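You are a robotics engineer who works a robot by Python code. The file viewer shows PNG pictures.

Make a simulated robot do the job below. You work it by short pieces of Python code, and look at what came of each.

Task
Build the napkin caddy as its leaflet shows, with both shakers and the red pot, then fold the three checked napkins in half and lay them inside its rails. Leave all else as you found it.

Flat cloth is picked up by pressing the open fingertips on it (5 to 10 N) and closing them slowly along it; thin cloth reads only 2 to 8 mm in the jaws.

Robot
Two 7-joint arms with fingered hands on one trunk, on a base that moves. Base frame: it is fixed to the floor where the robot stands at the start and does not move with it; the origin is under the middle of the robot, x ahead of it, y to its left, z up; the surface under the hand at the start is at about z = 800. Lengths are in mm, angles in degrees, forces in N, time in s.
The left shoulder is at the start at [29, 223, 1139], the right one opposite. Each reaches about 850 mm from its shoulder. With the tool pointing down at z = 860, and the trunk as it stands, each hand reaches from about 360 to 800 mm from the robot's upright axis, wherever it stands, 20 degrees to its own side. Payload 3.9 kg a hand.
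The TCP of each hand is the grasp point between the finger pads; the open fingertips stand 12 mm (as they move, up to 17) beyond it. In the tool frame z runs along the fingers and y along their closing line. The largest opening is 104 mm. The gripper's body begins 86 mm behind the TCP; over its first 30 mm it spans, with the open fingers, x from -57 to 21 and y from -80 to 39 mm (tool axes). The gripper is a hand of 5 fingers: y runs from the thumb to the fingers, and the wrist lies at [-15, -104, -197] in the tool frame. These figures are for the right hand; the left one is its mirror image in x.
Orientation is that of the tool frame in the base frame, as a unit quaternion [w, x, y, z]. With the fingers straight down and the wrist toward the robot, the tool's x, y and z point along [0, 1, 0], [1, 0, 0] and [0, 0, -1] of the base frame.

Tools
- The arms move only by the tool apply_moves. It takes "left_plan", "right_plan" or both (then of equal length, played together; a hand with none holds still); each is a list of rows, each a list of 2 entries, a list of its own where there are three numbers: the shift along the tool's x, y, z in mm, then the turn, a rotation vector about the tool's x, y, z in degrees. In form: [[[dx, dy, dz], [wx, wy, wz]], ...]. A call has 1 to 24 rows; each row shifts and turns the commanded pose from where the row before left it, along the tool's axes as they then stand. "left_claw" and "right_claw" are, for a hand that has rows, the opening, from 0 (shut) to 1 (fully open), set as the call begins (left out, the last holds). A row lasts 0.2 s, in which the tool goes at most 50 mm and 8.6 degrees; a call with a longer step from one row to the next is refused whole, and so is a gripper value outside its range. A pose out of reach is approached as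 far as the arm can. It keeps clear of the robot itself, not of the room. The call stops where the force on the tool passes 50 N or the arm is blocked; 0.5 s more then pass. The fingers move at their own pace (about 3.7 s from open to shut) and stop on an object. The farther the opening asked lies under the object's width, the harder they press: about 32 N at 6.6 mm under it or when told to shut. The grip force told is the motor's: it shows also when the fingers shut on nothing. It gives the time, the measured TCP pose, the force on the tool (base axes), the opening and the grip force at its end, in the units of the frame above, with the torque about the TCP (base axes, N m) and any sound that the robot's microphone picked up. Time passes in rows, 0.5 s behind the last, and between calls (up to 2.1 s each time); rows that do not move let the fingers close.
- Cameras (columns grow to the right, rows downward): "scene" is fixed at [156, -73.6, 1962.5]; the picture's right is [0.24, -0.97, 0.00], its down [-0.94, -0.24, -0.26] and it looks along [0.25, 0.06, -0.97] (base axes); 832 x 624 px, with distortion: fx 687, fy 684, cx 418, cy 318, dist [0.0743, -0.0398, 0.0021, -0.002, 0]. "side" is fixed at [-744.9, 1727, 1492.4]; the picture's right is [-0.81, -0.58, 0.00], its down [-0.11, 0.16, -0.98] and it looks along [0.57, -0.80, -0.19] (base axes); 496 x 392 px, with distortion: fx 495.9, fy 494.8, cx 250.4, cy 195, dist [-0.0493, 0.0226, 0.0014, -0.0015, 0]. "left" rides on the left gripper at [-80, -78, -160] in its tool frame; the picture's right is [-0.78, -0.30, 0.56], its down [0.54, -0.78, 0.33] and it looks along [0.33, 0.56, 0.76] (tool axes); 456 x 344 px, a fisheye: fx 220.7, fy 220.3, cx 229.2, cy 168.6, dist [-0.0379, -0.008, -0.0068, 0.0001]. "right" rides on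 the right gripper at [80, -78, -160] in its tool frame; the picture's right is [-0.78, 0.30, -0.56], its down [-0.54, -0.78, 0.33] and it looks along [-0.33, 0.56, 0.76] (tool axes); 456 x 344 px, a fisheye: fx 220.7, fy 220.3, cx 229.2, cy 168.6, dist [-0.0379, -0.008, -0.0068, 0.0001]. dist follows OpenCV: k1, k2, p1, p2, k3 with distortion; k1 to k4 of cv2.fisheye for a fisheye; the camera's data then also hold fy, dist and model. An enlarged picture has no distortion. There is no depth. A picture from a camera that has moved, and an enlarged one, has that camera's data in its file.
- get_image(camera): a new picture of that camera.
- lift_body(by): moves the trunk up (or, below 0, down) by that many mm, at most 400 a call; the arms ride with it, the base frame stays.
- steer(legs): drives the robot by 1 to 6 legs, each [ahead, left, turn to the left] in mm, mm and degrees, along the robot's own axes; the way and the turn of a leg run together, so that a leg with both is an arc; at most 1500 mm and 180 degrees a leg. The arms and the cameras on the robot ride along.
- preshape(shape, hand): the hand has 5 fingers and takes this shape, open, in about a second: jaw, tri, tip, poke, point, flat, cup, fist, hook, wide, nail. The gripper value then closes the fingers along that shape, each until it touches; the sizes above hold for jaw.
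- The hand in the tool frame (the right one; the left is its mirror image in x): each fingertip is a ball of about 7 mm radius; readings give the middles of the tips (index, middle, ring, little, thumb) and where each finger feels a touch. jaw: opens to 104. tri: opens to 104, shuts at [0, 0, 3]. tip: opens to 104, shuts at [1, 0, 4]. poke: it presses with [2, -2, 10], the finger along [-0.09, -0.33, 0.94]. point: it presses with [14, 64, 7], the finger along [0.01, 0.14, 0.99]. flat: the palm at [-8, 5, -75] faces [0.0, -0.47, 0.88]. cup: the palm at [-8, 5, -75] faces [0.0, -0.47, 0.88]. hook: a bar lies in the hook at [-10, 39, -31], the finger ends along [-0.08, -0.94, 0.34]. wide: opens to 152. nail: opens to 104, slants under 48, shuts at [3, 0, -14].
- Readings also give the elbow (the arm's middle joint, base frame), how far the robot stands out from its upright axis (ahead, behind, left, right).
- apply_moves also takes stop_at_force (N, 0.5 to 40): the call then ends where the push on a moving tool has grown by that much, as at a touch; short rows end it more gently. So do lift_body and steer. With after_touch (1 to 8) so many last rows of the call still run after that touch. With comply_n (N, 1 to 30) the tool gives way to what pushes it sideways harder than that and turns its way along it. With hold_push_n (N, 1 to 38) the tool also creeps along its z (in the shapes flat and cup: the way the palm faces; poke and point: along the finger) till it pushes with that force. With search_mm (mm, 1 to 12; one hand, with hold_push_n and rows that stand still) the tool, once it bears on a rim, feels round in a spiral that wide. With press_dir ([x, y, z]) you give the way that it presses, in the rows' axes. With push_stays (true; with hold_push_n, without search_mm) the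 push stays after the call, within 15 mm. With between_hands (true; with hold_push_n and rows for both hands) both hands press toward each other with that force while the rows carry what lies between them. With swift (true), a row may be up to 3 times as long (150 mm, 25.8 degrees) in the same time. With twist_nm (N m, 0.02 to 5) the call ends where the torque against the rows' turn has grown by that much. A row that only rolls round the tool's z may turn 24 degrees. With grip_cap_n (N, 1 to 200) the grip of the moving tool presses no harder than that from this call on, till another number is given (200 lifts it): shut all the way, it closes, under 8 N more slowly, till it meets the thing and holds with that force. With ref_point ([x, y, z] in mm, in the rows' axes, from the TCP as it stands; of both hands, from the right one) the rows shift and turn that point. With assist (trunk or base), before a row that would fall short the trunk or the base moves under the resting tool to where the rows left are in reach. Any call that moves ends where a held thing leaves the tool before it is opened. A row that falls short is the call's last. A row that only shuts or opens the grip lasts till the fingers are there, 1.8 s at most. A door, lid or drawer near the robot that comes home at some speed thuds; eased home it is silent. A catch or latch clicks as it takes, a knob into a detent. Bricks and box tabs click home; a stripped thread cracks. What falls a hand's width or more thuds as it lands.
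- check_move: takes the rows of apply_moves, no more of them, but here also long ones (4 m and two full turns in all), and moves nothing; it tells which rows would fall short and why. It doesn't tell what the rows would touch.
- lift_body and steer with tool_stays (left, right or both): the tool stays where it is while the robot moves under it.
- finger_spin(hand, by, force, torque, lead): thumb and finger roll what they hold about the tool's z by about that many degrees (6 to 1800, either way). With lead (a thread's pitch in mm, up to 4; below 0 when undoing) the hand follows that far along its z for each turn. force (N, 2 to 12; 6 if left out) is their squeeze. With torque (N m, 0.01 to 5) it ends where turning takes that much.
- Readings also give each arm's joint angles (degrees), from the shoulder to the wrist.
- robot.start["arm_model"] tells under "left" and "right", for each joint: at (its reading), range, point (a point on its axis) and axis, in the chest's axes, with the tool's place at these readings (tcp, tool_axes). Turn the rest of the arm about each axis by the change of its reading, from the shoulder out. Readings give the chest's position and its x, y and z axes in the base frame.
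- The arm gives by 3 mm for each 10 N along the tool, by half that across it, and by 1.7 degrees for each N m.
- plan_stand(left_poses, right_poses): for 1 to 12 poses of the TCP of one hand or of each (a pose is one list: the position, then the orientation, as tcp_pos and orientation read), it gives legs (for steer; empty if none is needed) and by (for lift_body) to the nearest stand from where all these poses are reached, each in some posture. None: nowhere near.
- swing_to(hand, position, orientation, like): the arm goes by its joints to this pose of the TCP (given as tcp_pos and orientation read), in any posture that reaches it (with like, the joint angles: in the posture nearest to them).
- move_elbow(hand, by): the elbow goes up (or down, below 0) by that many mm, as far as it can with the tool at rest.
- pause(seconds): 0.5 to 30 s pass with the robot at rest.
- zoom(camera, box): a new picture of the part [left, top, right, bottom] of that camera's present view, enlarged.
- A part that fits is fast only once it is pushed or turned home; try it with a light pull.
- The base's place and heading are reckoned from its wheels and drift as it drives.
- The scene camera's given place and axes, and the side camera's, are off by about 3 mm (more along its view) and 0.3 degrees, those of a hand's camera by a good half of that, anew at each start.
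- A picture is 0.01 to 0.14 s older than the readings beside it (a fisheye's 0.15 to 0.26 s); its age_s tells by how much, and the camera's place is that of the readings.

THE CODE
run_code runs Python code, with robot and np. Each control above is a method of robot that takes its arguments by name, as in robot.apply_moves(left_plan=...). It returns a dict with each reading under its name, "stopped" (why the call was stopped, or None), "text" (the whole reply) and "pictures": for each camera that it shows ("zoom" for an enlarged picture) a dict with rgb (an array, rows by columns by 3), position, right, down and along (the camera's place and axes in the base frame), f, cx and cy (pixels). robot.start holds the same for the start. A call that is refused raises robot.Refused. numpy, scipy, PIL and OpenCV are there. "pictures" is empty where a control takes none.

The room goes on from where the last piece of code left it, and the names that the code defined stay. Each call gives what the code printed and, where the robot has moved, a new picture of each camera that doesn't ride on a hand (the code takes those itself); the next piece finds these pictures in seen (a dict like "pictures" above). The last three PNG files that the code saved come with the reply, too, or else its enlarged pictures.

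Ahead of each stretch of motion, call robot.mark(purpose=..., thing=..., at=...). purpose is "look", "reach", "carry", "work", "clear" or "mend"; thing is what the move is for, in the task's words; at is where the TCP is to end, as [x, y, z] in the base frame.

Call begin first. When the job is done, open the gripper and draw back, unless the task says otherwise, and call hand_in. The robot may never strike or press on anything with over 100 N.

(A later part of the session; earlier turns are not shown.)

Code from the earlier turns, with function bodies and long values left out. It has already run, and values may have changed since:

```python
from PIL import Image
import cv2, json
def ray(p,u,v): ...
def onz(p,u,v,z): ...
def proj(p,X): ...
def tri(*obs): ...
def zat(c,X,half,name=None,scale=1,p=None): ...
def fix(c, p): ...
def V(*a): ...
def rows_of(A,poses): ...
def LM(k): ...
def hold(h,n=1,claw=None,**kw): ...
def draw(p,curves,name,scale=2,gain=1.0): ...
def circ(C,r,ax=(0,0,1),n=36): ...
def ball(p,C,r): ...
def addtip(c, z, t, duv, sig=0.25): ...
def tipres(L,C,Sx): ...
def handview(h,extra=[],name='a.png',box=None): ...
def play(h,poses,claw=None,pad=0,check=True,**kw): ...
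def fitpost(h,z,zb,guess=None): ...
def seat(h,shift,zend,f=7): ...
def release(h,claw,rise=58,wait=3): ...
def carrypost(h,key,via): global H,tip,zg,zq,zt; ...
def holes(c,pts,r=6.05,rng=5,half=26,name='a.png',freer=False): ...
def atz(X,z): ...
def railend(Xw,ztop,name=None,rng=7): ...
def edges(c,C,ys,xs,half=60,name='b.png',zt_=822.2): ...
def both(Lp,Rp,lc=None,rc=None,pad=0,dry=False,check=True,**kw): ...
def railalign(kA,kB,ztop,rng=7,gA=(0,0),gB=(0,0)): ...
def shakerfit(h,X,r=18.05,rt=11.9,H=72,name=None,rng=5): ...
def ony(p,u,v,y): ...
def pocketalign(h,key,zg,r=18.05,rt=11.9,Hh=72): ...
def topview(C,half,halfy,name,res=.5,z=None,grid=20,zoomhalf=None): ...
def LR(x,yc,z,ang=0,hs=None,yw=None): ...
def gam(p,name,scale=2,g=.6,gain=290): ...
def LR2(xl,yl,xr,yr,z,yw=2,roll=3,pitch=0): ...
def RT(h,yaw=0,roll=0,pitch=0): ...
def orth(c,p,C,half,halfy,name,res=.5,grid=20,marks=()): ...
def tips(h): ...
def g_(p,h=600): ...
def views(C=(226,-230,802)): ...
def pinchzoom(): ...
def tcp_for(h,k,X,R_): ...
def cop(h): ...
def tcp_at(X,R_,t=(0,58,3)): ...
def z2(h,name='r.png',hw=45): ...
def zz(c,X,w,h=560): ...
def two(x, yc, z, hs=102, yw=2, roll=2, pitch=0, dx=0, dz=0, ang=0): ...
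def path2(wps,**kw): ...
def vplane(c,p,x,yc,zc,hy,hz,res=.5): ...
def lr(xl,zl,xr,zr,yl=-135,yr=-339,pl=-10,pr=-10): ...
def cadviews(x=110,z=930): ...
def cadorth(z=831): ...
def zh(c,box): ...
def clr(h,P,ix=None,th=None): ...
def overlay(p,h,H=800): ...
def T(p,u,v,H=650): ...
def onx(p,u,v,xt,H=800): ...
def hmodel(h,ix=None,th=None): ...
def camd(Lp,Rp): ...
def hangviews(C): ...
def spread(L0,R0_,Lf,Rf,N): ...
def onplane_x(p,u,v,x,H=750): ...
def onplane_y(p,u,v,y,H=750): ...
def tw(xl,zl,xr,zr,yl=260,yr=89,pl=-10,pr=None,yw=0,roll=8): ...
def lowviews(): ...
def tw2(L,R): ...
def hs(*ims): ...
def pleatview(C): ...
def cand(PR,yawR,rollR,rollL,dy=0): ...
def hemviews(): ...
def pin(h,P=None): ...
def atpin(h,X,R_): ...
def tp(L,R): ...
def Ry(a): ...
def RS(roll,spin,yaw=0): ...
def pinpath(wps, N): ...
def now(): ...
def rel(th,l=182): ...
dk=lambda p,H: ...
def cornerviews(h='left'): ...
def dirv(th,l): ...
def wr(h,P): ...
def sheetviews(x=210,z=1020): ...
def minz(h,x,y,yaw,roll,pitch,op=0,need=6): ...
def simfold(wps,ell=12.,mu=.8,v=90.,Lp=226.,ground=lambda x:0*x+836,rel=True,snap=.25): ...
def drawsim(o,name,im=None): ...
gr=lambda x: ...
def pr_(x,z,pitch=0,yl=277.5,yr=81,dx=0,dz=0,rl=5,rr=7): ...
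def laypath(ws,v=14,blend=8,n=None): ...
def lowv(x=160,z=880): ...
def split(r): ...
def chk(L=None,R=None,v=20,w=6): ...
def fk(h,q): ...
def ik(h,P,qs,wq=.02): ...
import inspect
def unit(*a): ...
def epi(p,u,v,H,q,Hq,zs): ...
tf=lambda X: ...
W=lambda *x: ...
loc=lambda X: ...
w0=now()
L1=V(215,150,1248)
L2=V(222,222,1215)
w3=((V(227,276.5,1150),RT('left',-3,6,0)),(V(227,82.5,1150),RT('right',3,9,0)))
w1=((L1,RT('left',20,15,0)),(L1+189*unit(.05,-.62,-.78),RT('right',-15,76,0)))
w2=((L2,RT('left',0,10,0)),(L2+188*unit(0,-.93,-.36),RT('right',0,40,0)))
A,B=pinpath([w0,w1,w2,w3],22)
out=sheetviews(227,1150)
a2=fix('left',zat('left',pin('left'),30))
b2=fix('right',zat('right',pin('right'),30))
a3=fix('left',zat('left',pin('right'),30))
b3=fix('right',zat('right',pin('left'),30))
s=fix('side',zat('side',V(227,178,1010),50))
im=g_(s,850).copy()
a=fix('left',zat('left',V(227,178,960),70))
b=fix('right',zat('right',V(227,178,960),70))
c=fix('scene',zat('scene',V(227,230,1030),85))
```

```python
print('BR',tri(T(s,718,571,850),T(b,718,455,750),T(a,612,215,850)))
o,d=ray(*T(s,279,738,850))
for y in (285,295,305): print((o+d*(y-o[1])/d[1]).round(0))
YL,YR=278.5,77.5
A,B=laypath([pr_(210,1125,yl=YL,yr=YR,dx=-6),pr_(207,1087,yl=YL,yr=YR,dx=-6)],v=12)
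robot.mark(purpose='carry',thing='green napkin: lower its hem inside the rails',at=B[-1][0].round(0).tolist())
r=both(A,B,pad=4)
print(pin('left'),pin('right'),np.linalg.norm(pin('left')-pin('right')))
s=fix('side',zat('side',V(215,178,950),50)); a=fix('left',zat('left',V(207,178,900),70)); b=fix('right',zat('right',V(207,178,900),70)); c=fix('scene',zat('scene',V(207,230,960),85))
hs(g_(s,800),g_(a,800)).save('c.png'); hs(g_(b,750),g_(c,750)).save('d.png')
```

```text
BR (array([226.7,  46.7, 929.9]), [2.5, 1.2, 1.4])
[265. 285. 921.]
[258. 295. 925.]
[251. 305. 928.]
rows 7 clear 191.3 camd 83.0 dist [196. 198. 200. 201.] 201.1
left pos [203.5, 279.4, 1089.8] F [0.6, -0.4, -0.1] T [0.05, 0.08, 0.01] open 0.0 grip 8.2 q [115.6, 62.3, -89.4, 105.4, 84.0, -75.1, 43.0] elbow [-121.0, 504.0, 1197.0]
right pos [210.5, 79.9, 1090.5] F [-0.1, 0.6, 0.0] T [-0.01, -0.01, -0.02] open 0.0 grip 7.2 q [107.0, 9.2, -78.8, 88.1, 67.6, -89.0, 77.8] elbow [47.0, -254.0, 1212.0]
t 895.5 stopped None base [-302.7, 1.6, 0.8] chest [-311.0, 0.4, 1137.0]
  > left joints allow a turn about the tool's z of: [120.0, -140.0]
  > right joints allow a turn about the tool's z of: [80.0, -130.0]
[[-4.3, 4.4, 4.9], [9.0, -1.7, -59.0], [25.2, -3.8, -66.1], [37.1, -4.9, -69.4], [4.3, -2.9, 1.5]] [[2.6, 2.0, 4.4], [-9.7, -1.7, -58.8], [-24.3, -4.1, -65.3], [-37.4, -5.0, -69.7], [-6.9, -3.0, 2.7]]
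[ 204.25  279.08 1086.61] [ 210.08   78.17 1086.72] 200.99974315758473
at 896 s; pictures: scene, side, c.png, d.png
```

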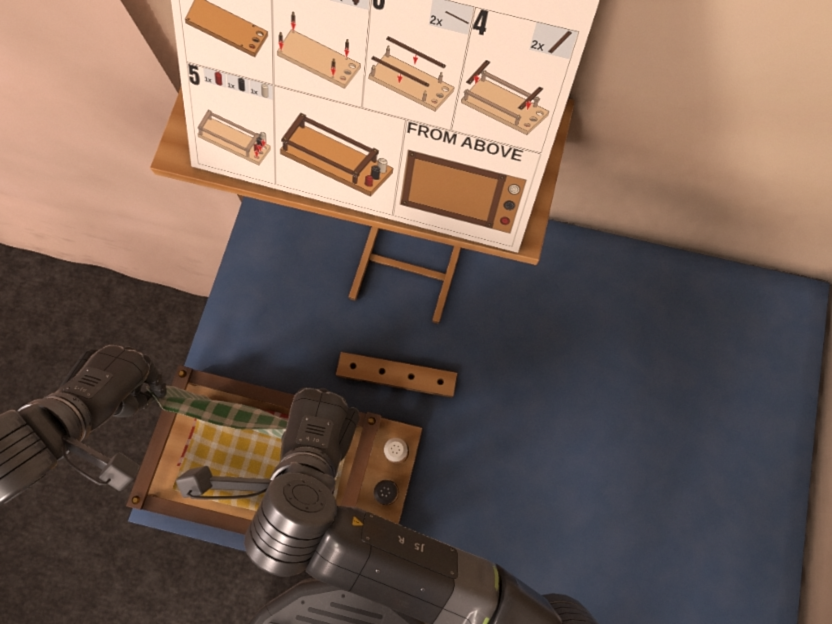

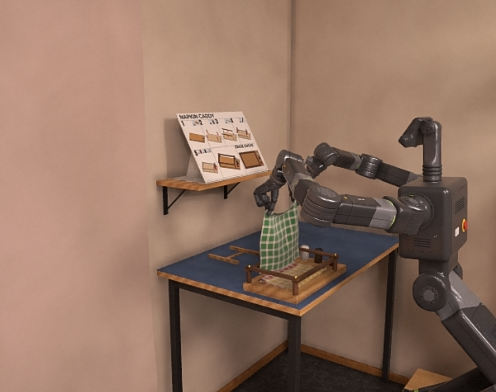

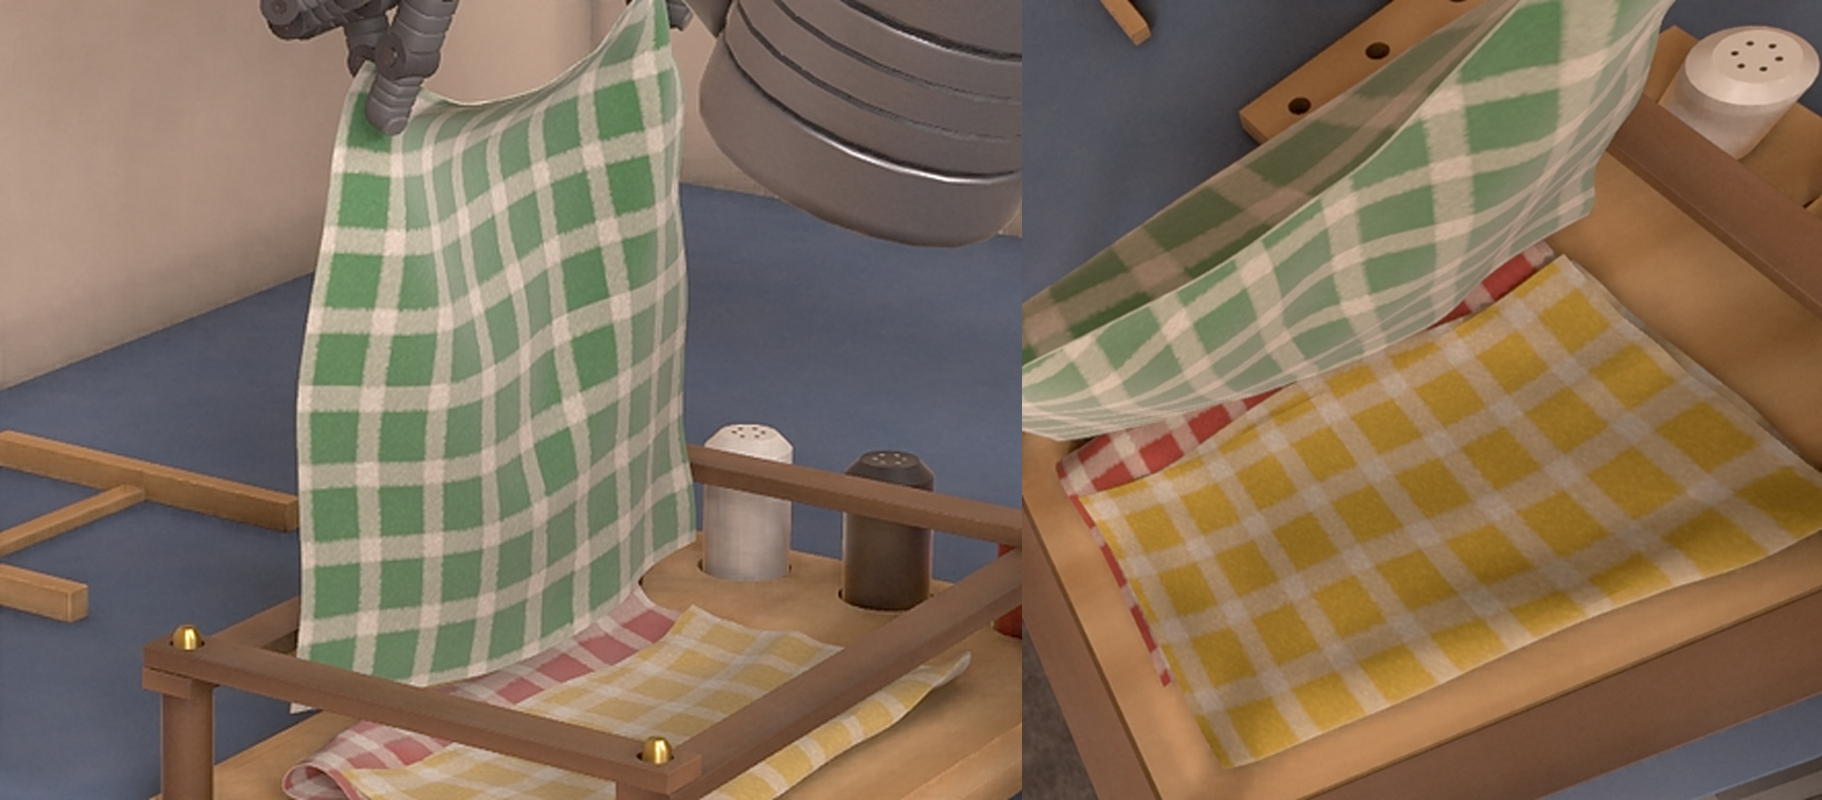

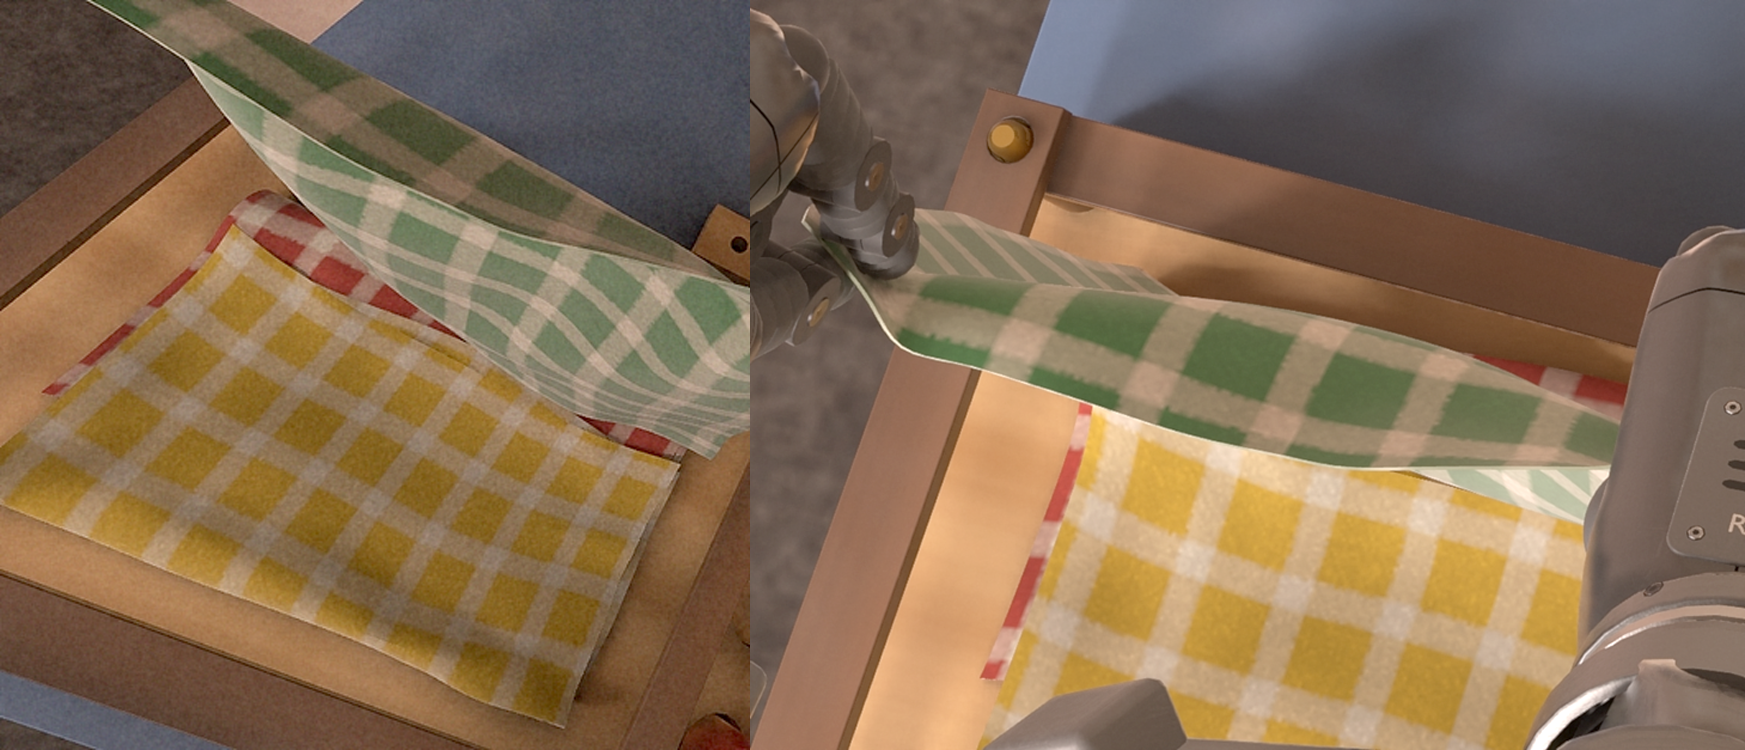

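```python
print('BL',tri(T(s,291,713,800),T(c,393,268,750)))
print('BR',tri(T(s,695,540,800),T(b,712,459,750),T(a,571,212,800)))
# bottom hem profile: side ray vs right-camera silhouette
for uv in [(640,580),(574,628),(500,665),(430,685)]:
    o,d=ray(*T(s,*uv,800)); X=o+d*(862-o[2])/d[2]; X2=o+d*(858-o[2])/d[2]; print(uv,X.round(0),X2.round(0),(proj(b,X)[0]*750/456).round(0),(proj(b,X2)[0]*750/456).round(0))
print('top hem',tri(T(c,1330-750,466,750),T(b,390,185,750)))
```

```text
BL (array([236.7, 294.6, 859.7]), [0.1, 0.1])
BR (array([206.5,  48. , 865.2]), [2.5, 0.9, 1.6])
(640, 580) [206.  97. 862.] [212.  86. 858.] [629. 417.] [651. 416.]
(574, 628) [198. 160. 862.] [204. 150. 858.] [505. 373.] [530. 373.]
(500, 665) [198. 212. 862.] [204. 203. 858.] [405. 320.] [433. 321.]
(430, 685) [208. 246. 862.] [214. 236. 858.] [352. 269.] [381. 271.]
top hem (array([ 188.8,  183.5, 1069.3]), [12.0, 12.0])
at 896 s; pictures: none, as the robot has not moved
```

```python
gr=lambda x: np.interp(x,[60,80,86,96,112,130,195,212,228,240,246,300],[830,830,845,849,845,841,842,846,851,847,830,830])
def draw(outs,name):
    im=np.full((620,1500,3),255,'uint8')
    for k,out in enumerate(outs):
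        f=lambda P:np.c_[(P[:,0]-50)*2.3+k*500,610-(P[:,1]-825)*2.1].astype(np.int32)
        xs=np.arange(55,260.);cv2.polylines(im,[f(np.c_[xs,gr(xs)])],False,(200,150,0),2)
        for P in out[:-1]: cv2.polylines(im,[f(P)],False,(170,170,170),1)
        cv2.polylines(im,[f(out[-1])],False,(0,130,0),2)
        for x0 in (49,245): cv2.polylines(im,[f(np.array([[x0,875],[x0+22,875],[x0+22,883],[x0,883]]))],True,(90,40,0),2)
        P=out[-1]; print(k,'bottom hem',P[0].round(0),'top hem',P[-1].round(0),'fold',P[:,0].min().round(0),'zmax',P[:,1].max().round(0))
    Image.fromarray(im).save(name)
w_a=[(207,1087,0),(224,1086,0),(198,1068,0),(174,1043,0),(112,975,0),(114,952,2),(139,916,9),(160,893,15),(175,881,18)]
w_b=[(207,1087,0),(220,1083,0),(204,1070,0),(176,1043,0),(116,975,0),(117,952,2),(141,916,9),(162,893,15),(177,881,18)]
w_c=[(207,1087,0),(205,1074,0),(188,1060,0),(165,1036,0),(103,970,0),(105,950,2),(130,914,9),(151,891,15),(166,880,18)]
outs=[simfold(w,ground=gr,v=60.) for w in (w_a,w_b,w_c)]
draw(outs,'sim.png')
```

```text
0 bottom hem [212. 846.] top hem [227. 853.] fold 102.0 zmax 857.0
1 bottom hem [224. 850.] top hem [230. 853.] fold 109.0 zmax 856.0
2 bottom hem [206. 844.] top hem [213. 849.] fold 90.0 zmax 859.0
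at 896 s; pictures: sim.png
```

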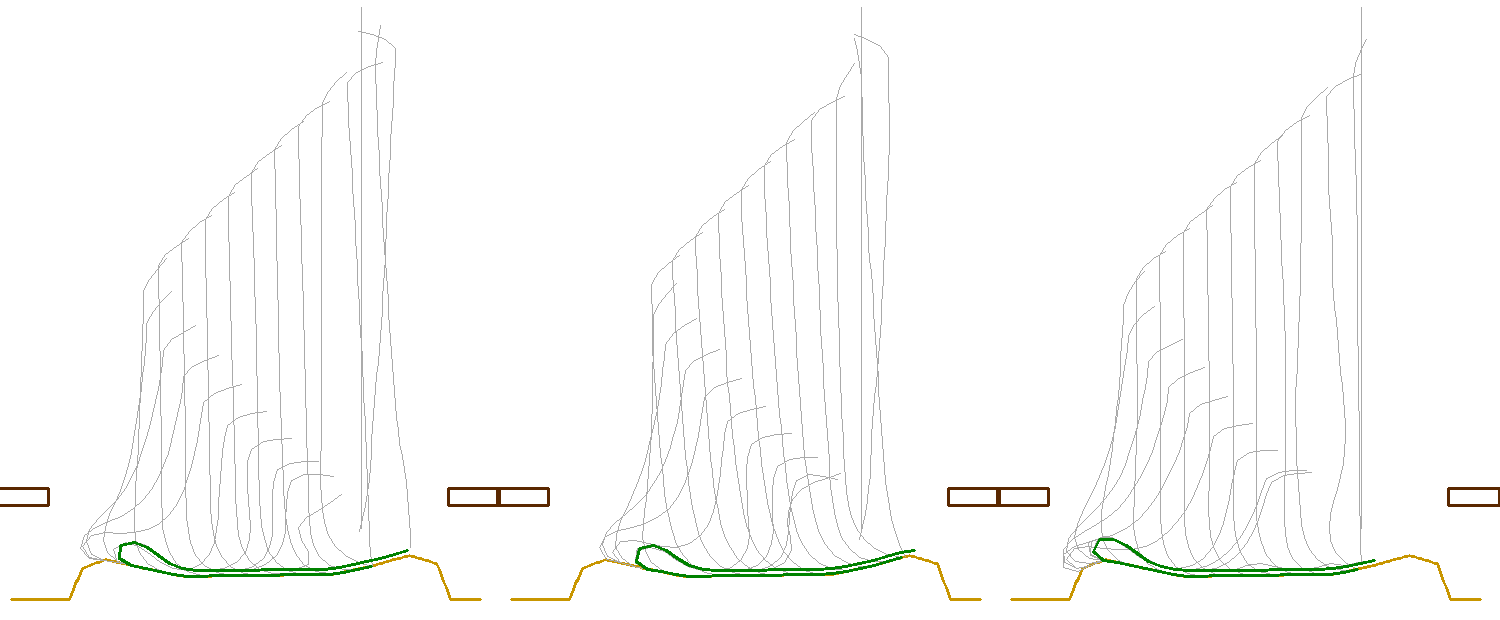

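```python
YL,YR=283,81
k=dict(yl=YL,yr=YR)
A,B=laypath([pr_(220,1084,dx=-12,**k),pr_(200,1069,dx=-12,**k),pr_(175,1043,dx=-8,**k),pr_(114,975,dx=-2,**k)],v=12)
robot.mark(purpose='work',thing='green napkin: lay its lower half inside the rails',at=B[-1][0].round(0).tolist())
r=both(A,B,pad=3)
print(pin('left'),pin('right'),np.linalg.norm(pin('left')-pin('right')))
s,a,b,c=lowv(160,890)
```

```text
rows 15 clear 83.7 camd 83.0 dist [202. 203. 203. 202.] 202.5
left pos [112.0, 283.9, 978.3] F [0.6, -0.3, 0.0] T [0.03, 0.08, 0.0] open 0.0 grip 8.0 q [104.5, 78.9, -93.1, 130.2, 70.2, -66.6, 53.9] elbow [-198.0, 541.0, 1150.0]
right pos [115.2, 82.2, 979.3] F [-0.1, 0.6, -0.3] T [0.01, -0.02, -0.02] open 0.0 grip 8.3 q [98.4, 11.0, -87.0, 111.9, 57.8, -91.5, 100.2] elbow [54.0, -263.0, 1162.0]
t 899.4 stopped None base [-302.7, 1.6, 0.8] chest [-312.2, 0.5, 1138.4]
  > left joints allow a turn about the tool's z of: [210.0, -120.0]
  > right joints allow a turn about the tool's z of: [110.0, -240.0]
[[-4.3, 4.4, 4.9], [9.0, -1.7, -59.0], [25.2, -3.8, -66.1], [37.1, -4.9, -69.4], [4.3, -2.9, 1.5]] [[2.6, 2.0, 4.4], [-9.7, -1.7, -58.8], [-24.3, -4.1, -65.3], [-37.4, -5.0, -69.7], [-6.9, -3.0, 2.7]]
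[112.75 283.58 975.11] [114.78  80.47 975.52] 203.12560496476462
at 899 s; pictures: scene, side, l.png, r.png
```

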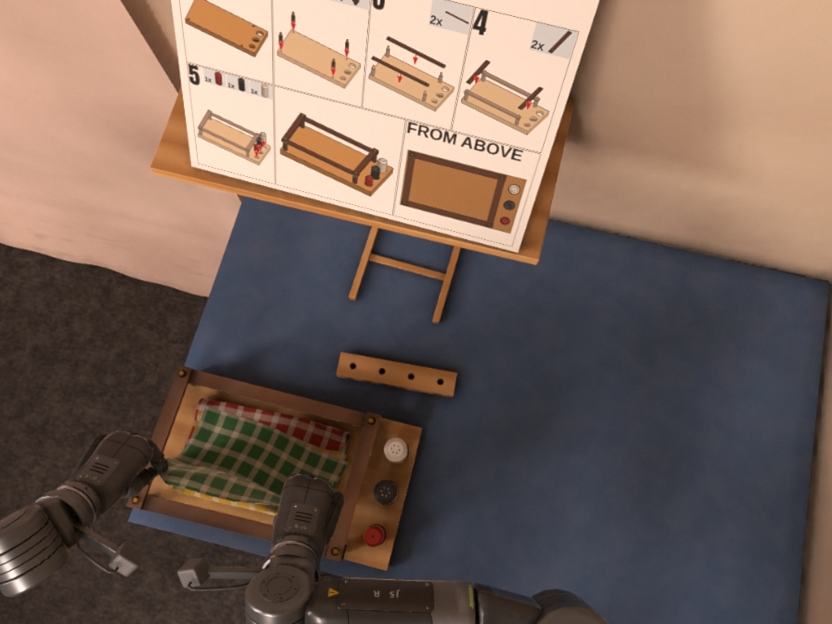

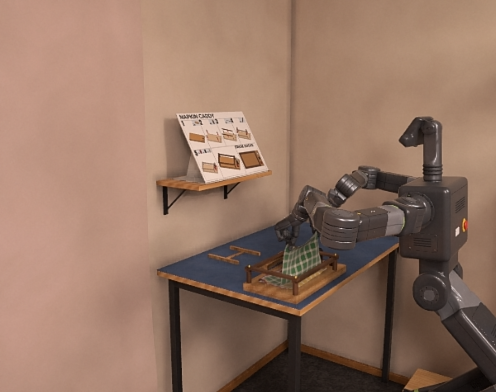

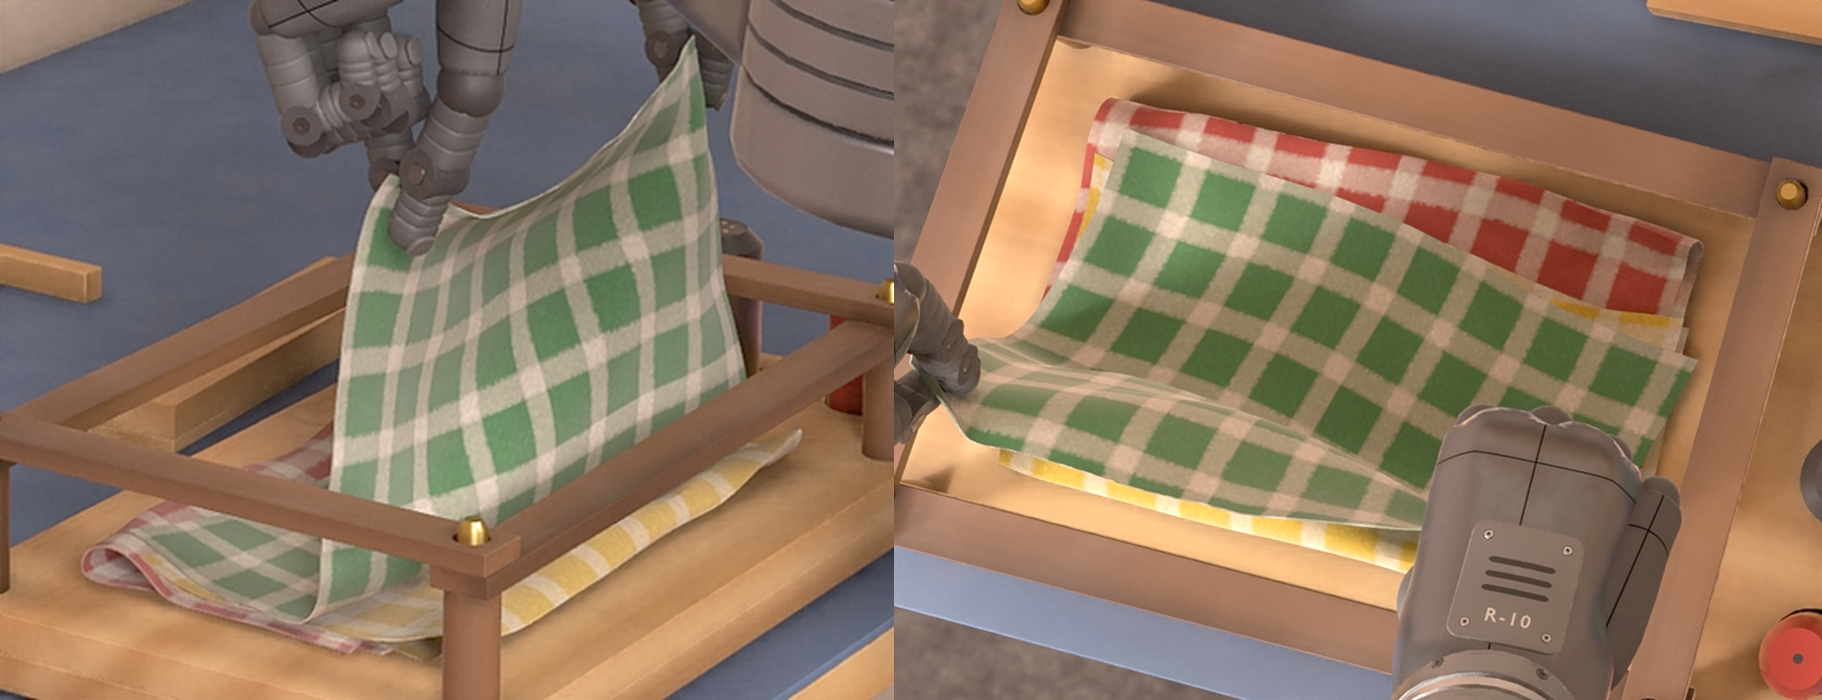

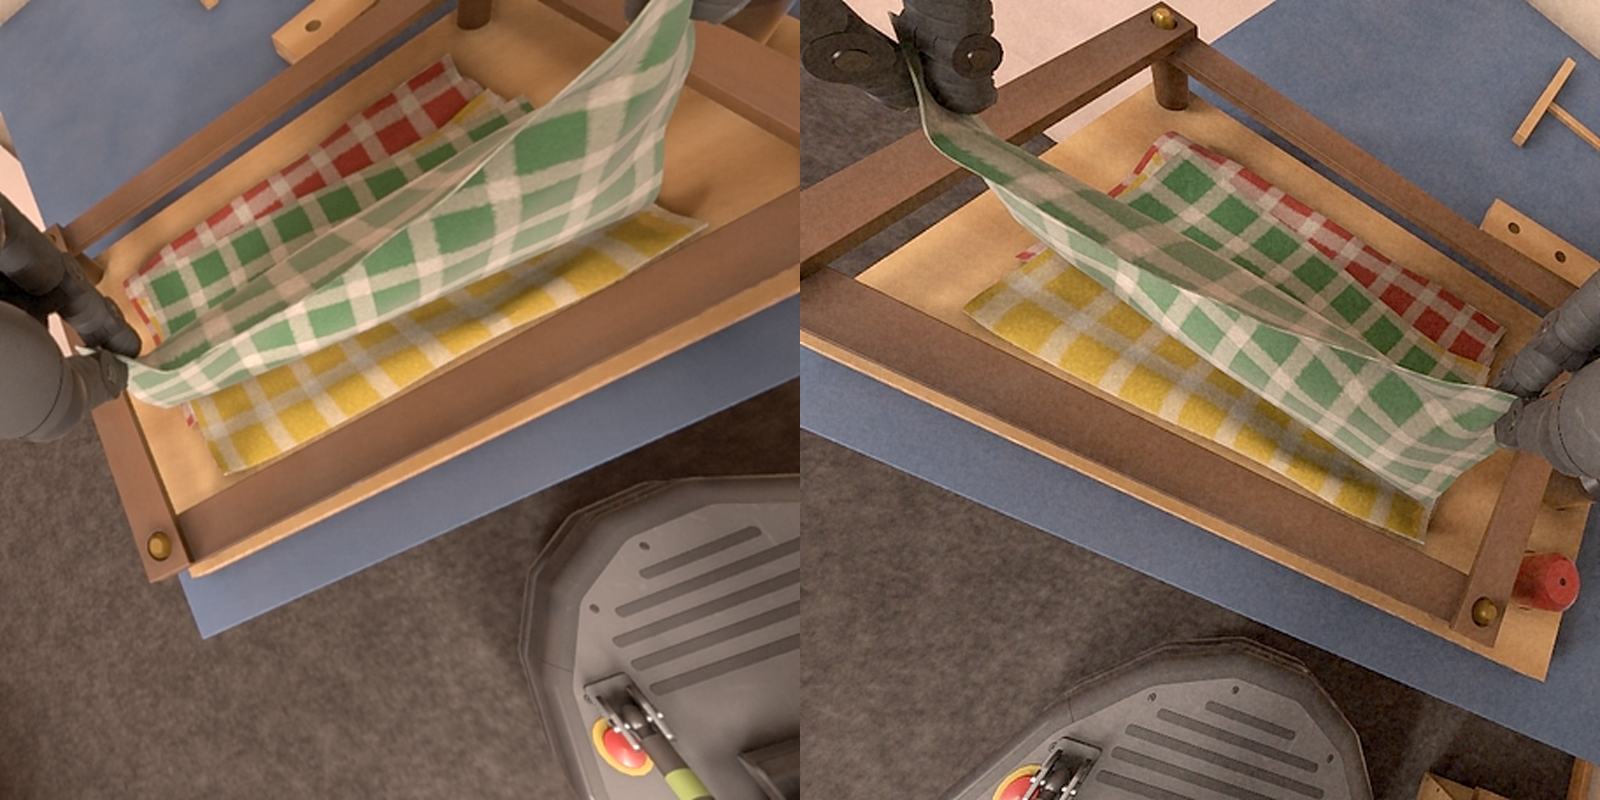

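```python
print('BL',tri(T(c,226,128,700),T(s,133,515,700),T(b,385,143,800)),onz(*T(c,226,128,700),850).round(0))
print('BR',tri(T(c,803,361,700),T(a,527,96,800)),onz(*T(c,803,361,700),845).round(0))
for uv in [(380,178),(510,225),(620,285),(700,318)]: print(onz(*T(c,*uv,700),847).round(0))
for uv in [(190,240),(150,305),(770,440)]: print('side',onz(*T(c,*uv,700),843).round(0))
topview(V(158,170,845),125,215,'t.png',res=.45)
```

```text
BL (array([219.5, 293.2, 853.3]), [1.8, 1.2, 2.5]) [221. 295. 850.]
BR (array([188.4,  46.8, 833.1]), [2.3, 2.3]) [190.  47. 845.]
[218. 230. 847.]
[212. 174. 847.]
[201. 125. 847.]
[196.  90. 847.]
side [176. 296. 843.]
side [148. 304. 843.]
side [158.  51. 843.]
at 899 s; pictures: t.png
```

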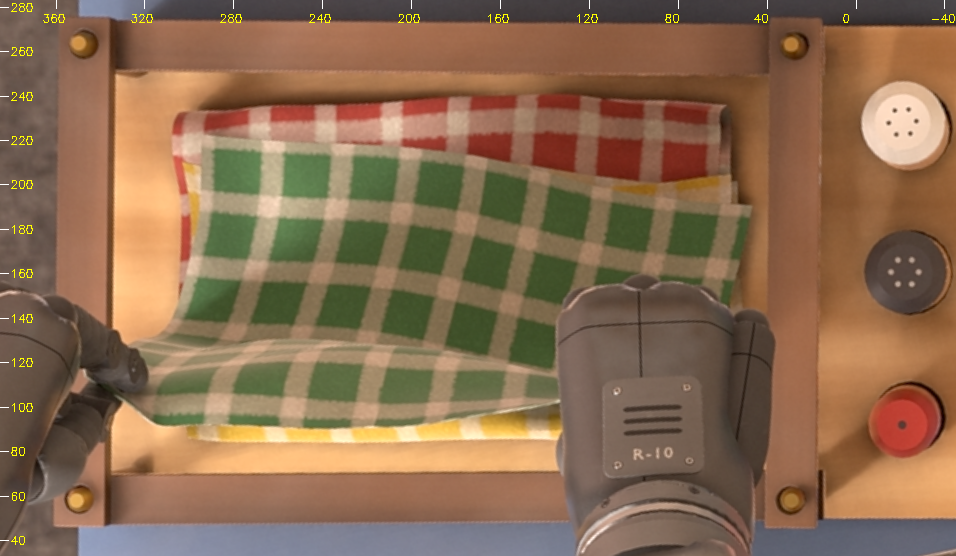

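```python
YL,YR=280.5,79.5
k=dict(yl=YL,yr=YR)
A,B=laypath([pr_(172,1043,dx=-8,dz=2,**k),pr_(203,1074,dx=-22,dz=6,**k),pr_(219,1088,dx=-28,dz=7,**k)],v=15)
robot.mark(purpose='mend',thing='green napkin: lift the askew lower half to lay it square',at=B[-1][0].round(0).tolist())
r=both(A,B,pad=4)
print(pin('left'),pin('right'),np.linalg.norm(pin('left')-pin('right')))
s=fix('side',zat('side',V(215,178,950),50)); a=fix('left',zat('left',V(207,178,900),70)); b=fix('right',zat('right',V(207,178,900),70)); c=fix('scene',zat('scene',V(207,230,960),85))
hs(g_(s,800),g_(a,800)).save('c.png'); hs(g_(b,750),g_(c,750)).save('d.png')
```

```text
rows 11 clear 89.0 camd 84.0 dist [203. 203. 202. 203.] 203.1
left pos [205.1, 280.8, 1093.9] F [0.4, -0.4, 0.0] T [0.06, 0.06, 0.02] open 0.0 grip 7.9 q [114.8, 61.8, -87.8, 104.4, 84.1, -76.4, 42.6] elbow [-118.0, 503.0, 1197.0]
right pos [233.7, 81.6, 1088.0] F [-0.2, 0.4, -0.3] T [0.02, -0.05, -0.02] open 0.0 grip 7.6 q [106.3, 8.3, -79.4, 83.2, 66.8, -86.4, 73.9] elbow [48.0, -248.0, 1209.0]
t 902.5 stopped None base [-302.7, 1.6, 0.8] chest [-311.1, 0.4, 1137.5]
  > left joints allow a turn about the tool's z of: [120.0, -140.0]
  > right joints allow a turn about the tool's z of: [70.0, -120.0]
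[[-4.3, 4.4, 4.9], [9.0, -1.7, -59.0], [25.2, -3.8, -66.1], [37.1, -4.9, -69.4], [4.3, -2.9, 1.5]] [[2.6, 2.0, 4.4], [-9.7, -1.7, -58.8], [-24.3, -4.1, -65.3], [-37.4, -5.0, -69.7], [-6.9, -3.0, 2.7]]
[ 205.82  280.48 1090.71] [ 233.32   79.87 1084.22] 202.59881188790996
at 903 s; pictures: scene, side, c.png, d.png
```

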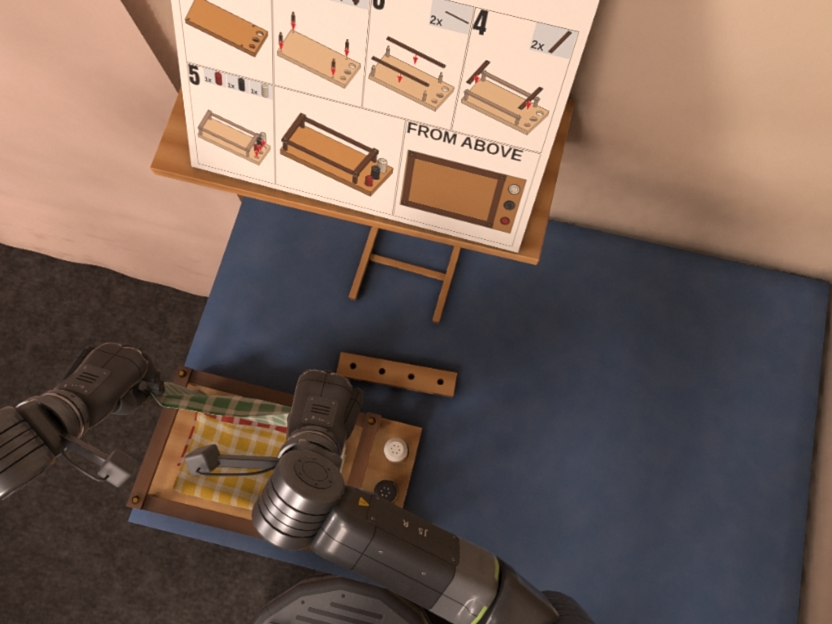

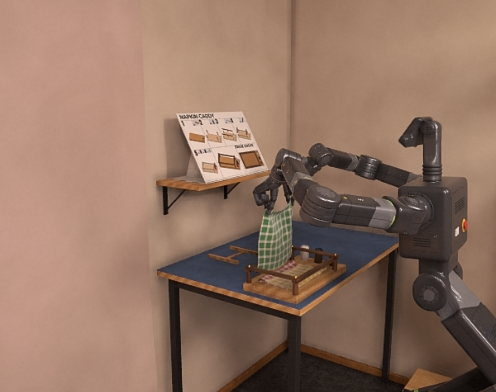

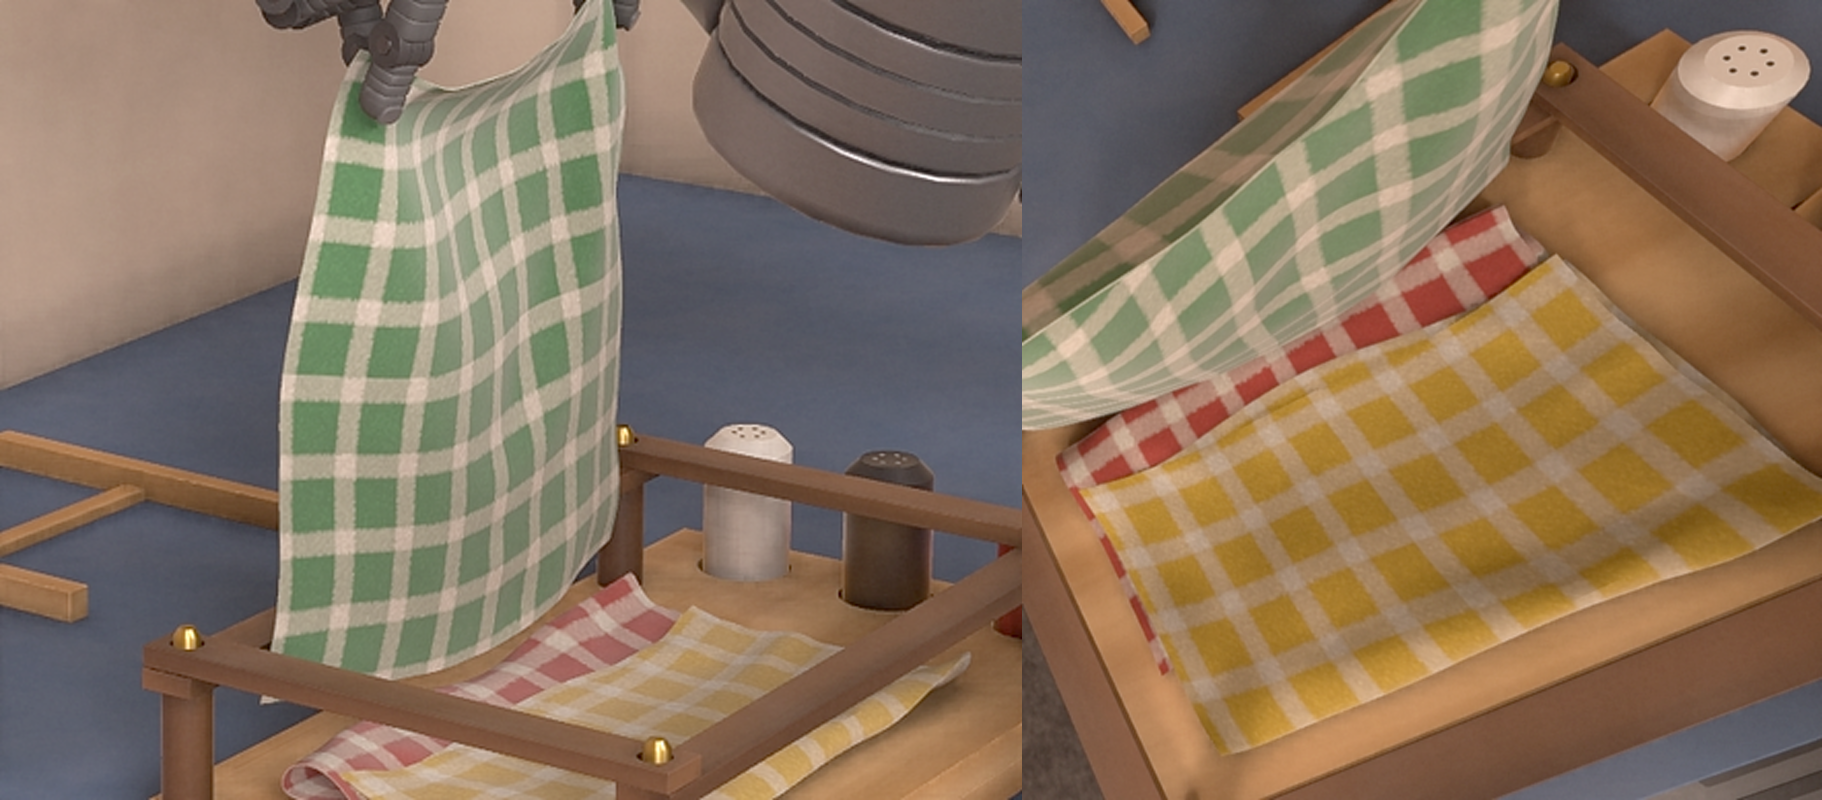

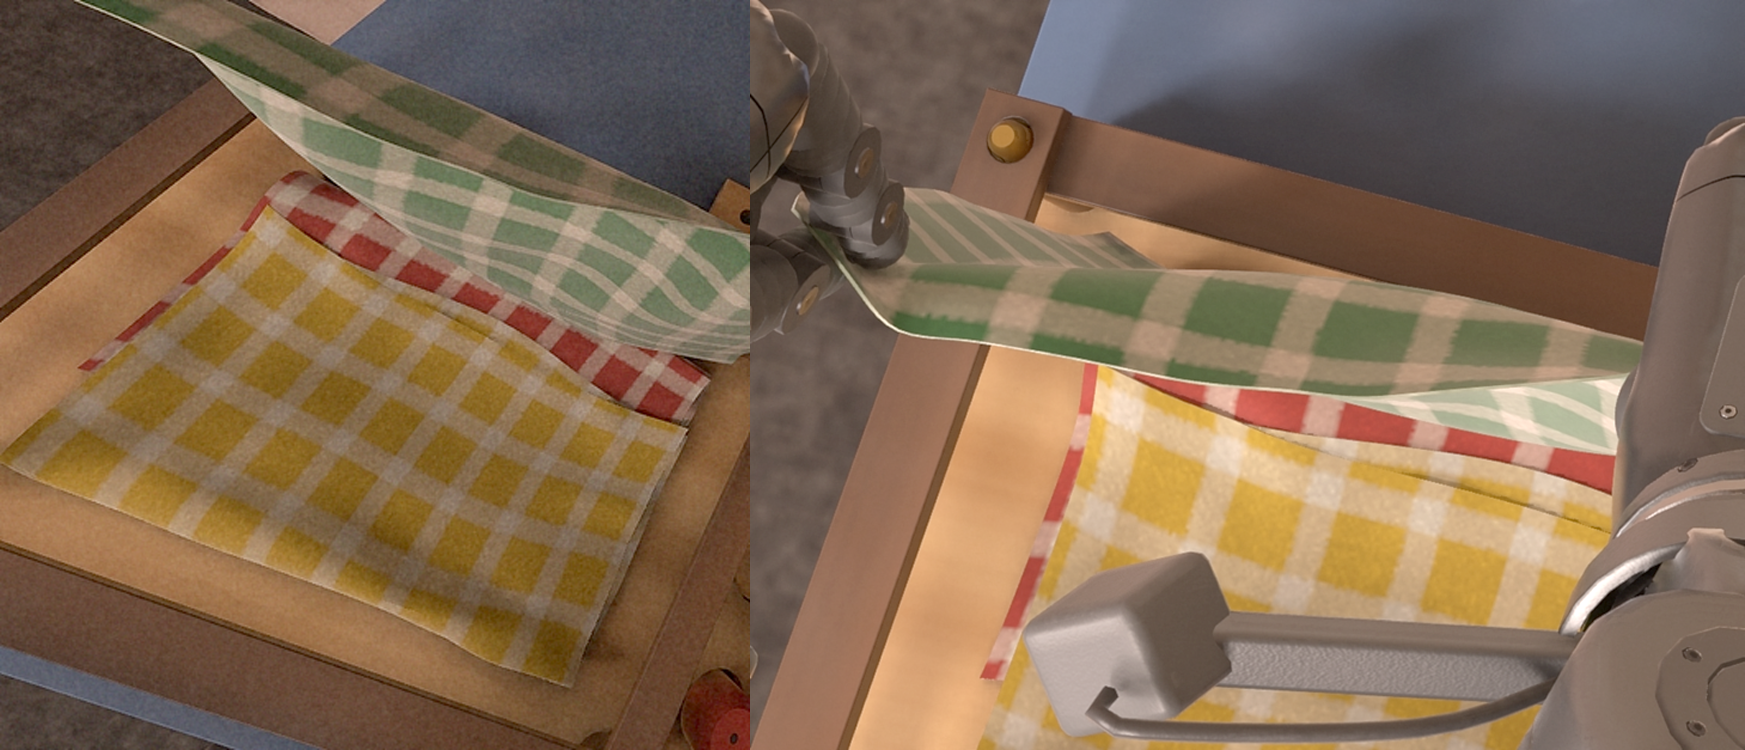

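```python
print('BL',tri(T(s,260,703,800),T(c,361,232,750)))
print('BR',tri(T(s,614,530,800),T(b,734,364,750),T(a,486,160,800)))
for uv in [(574,585),(510,632),(440,667)]:
    o,d=ray(*T(s,*uv,800)); X=o+d*(863-o[2])/d[2]; X2=o+d*(859-o[2])/d[2]; print(uv,X.round(0),X2.round(0),(proj(b,X)[0]*750/456).round(0),(proj(b,X2)[0]*750/456).round(0))
```

```text
BL (array([243.6, 304.5, 865. ]), [0.1, 0.1])
BR (array([240.9,  53.7, 864.8]), [2.3, 2.0, 2.2])
(574, 585) [223. 119. 863.] [229. 109. 859.] [620. 339.] [641. 338.]
(510, 632) [214. 181. 863.] [220. 171. 859.] [506. 300.] [530. 300.]
(440, 667) [214. 229. 863.] [220. 220. 859.] [418. 253.] [445. 255.]
at 903 s; pictures: none, as the robot has not moved
```

```python
YL,YR=280.5,79.5
k=dict(yl=YL,yr=YR)
A,B=laypath([pr_(214,1076,dx=-28,dz=7,**k),pr_(199,1062,dx=-26,dz=7,**k),pr_(179,1043,dx=-21,dz=6,**k),pr_(118,975,dx=-6,dz=5,yl=281.5,yr=79)],v=12,blend=6)
robot.mark(purpose='work',thing='green napkin: lay its lower half inside the rails',at=B[-1][0].round(0).tolist())
r=both(A,B,pad=3)
print(pin('left'),pin('right'),np.linalg.norm(pin('left')-pin('right')))
s,a,b,c=lowv(160,890)
topview(V(158,170,845),125,215,'t.png',res=.45)
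```

```text
rows 14 clear 86.0 camd 84.0 dist [203. 203. 203. 203.] 202.8
left pos [113.2, 281.8, 981.0] F [0.8, -0.2, 0.2] T [0.03, 0.12, 0.0] open 0.0 grip 7.9 q [105.9, 78.1, -93.7, 129.8, 71.0, -67.4, 54.4] elbow [-194.0, 539.0, 1152.0]
right pos [120.8, 81.7, 976.7] F [0.1, 0.8, -0.3] T [-0.02, 0.0, -0.03] open 0.0 grip 8.0 q [98.4, 11.5, -87.4, 111.1, 58.0, -90.0, 99.5] elbow [54.0, -266.0, 1161.0]
t 906.3 stopped None base [-302.7, 1.6, 0.8] chest [-312.0, 0.4, 1137.7]
  > left joints allow a turn about the tool's z of: [210.0, -120.0]
  > right joints allow a turn about the tool's z of: [100.0, -240.0]
[[-4.3, 4.4, 4.9], [9.0, -1.7, -59.0], [25.2, -3.8, -66.1], [37.1, -4.9, -69.4], [4.3, -2.9, 1.5]] [[2.6, 2.0, 4.4], [-9.7, -1.7, -58.8], [-24.3, -4.1, -65.3], [-37.4, -5.0, -69.7], [-6.9, -3.0, 2.7]]
[113.92 281.49 977.81] [120.35  79.99 972.91] 201.65594190764457
at 907 s; pictures: scene, side, l.png, r.png, t.png
```

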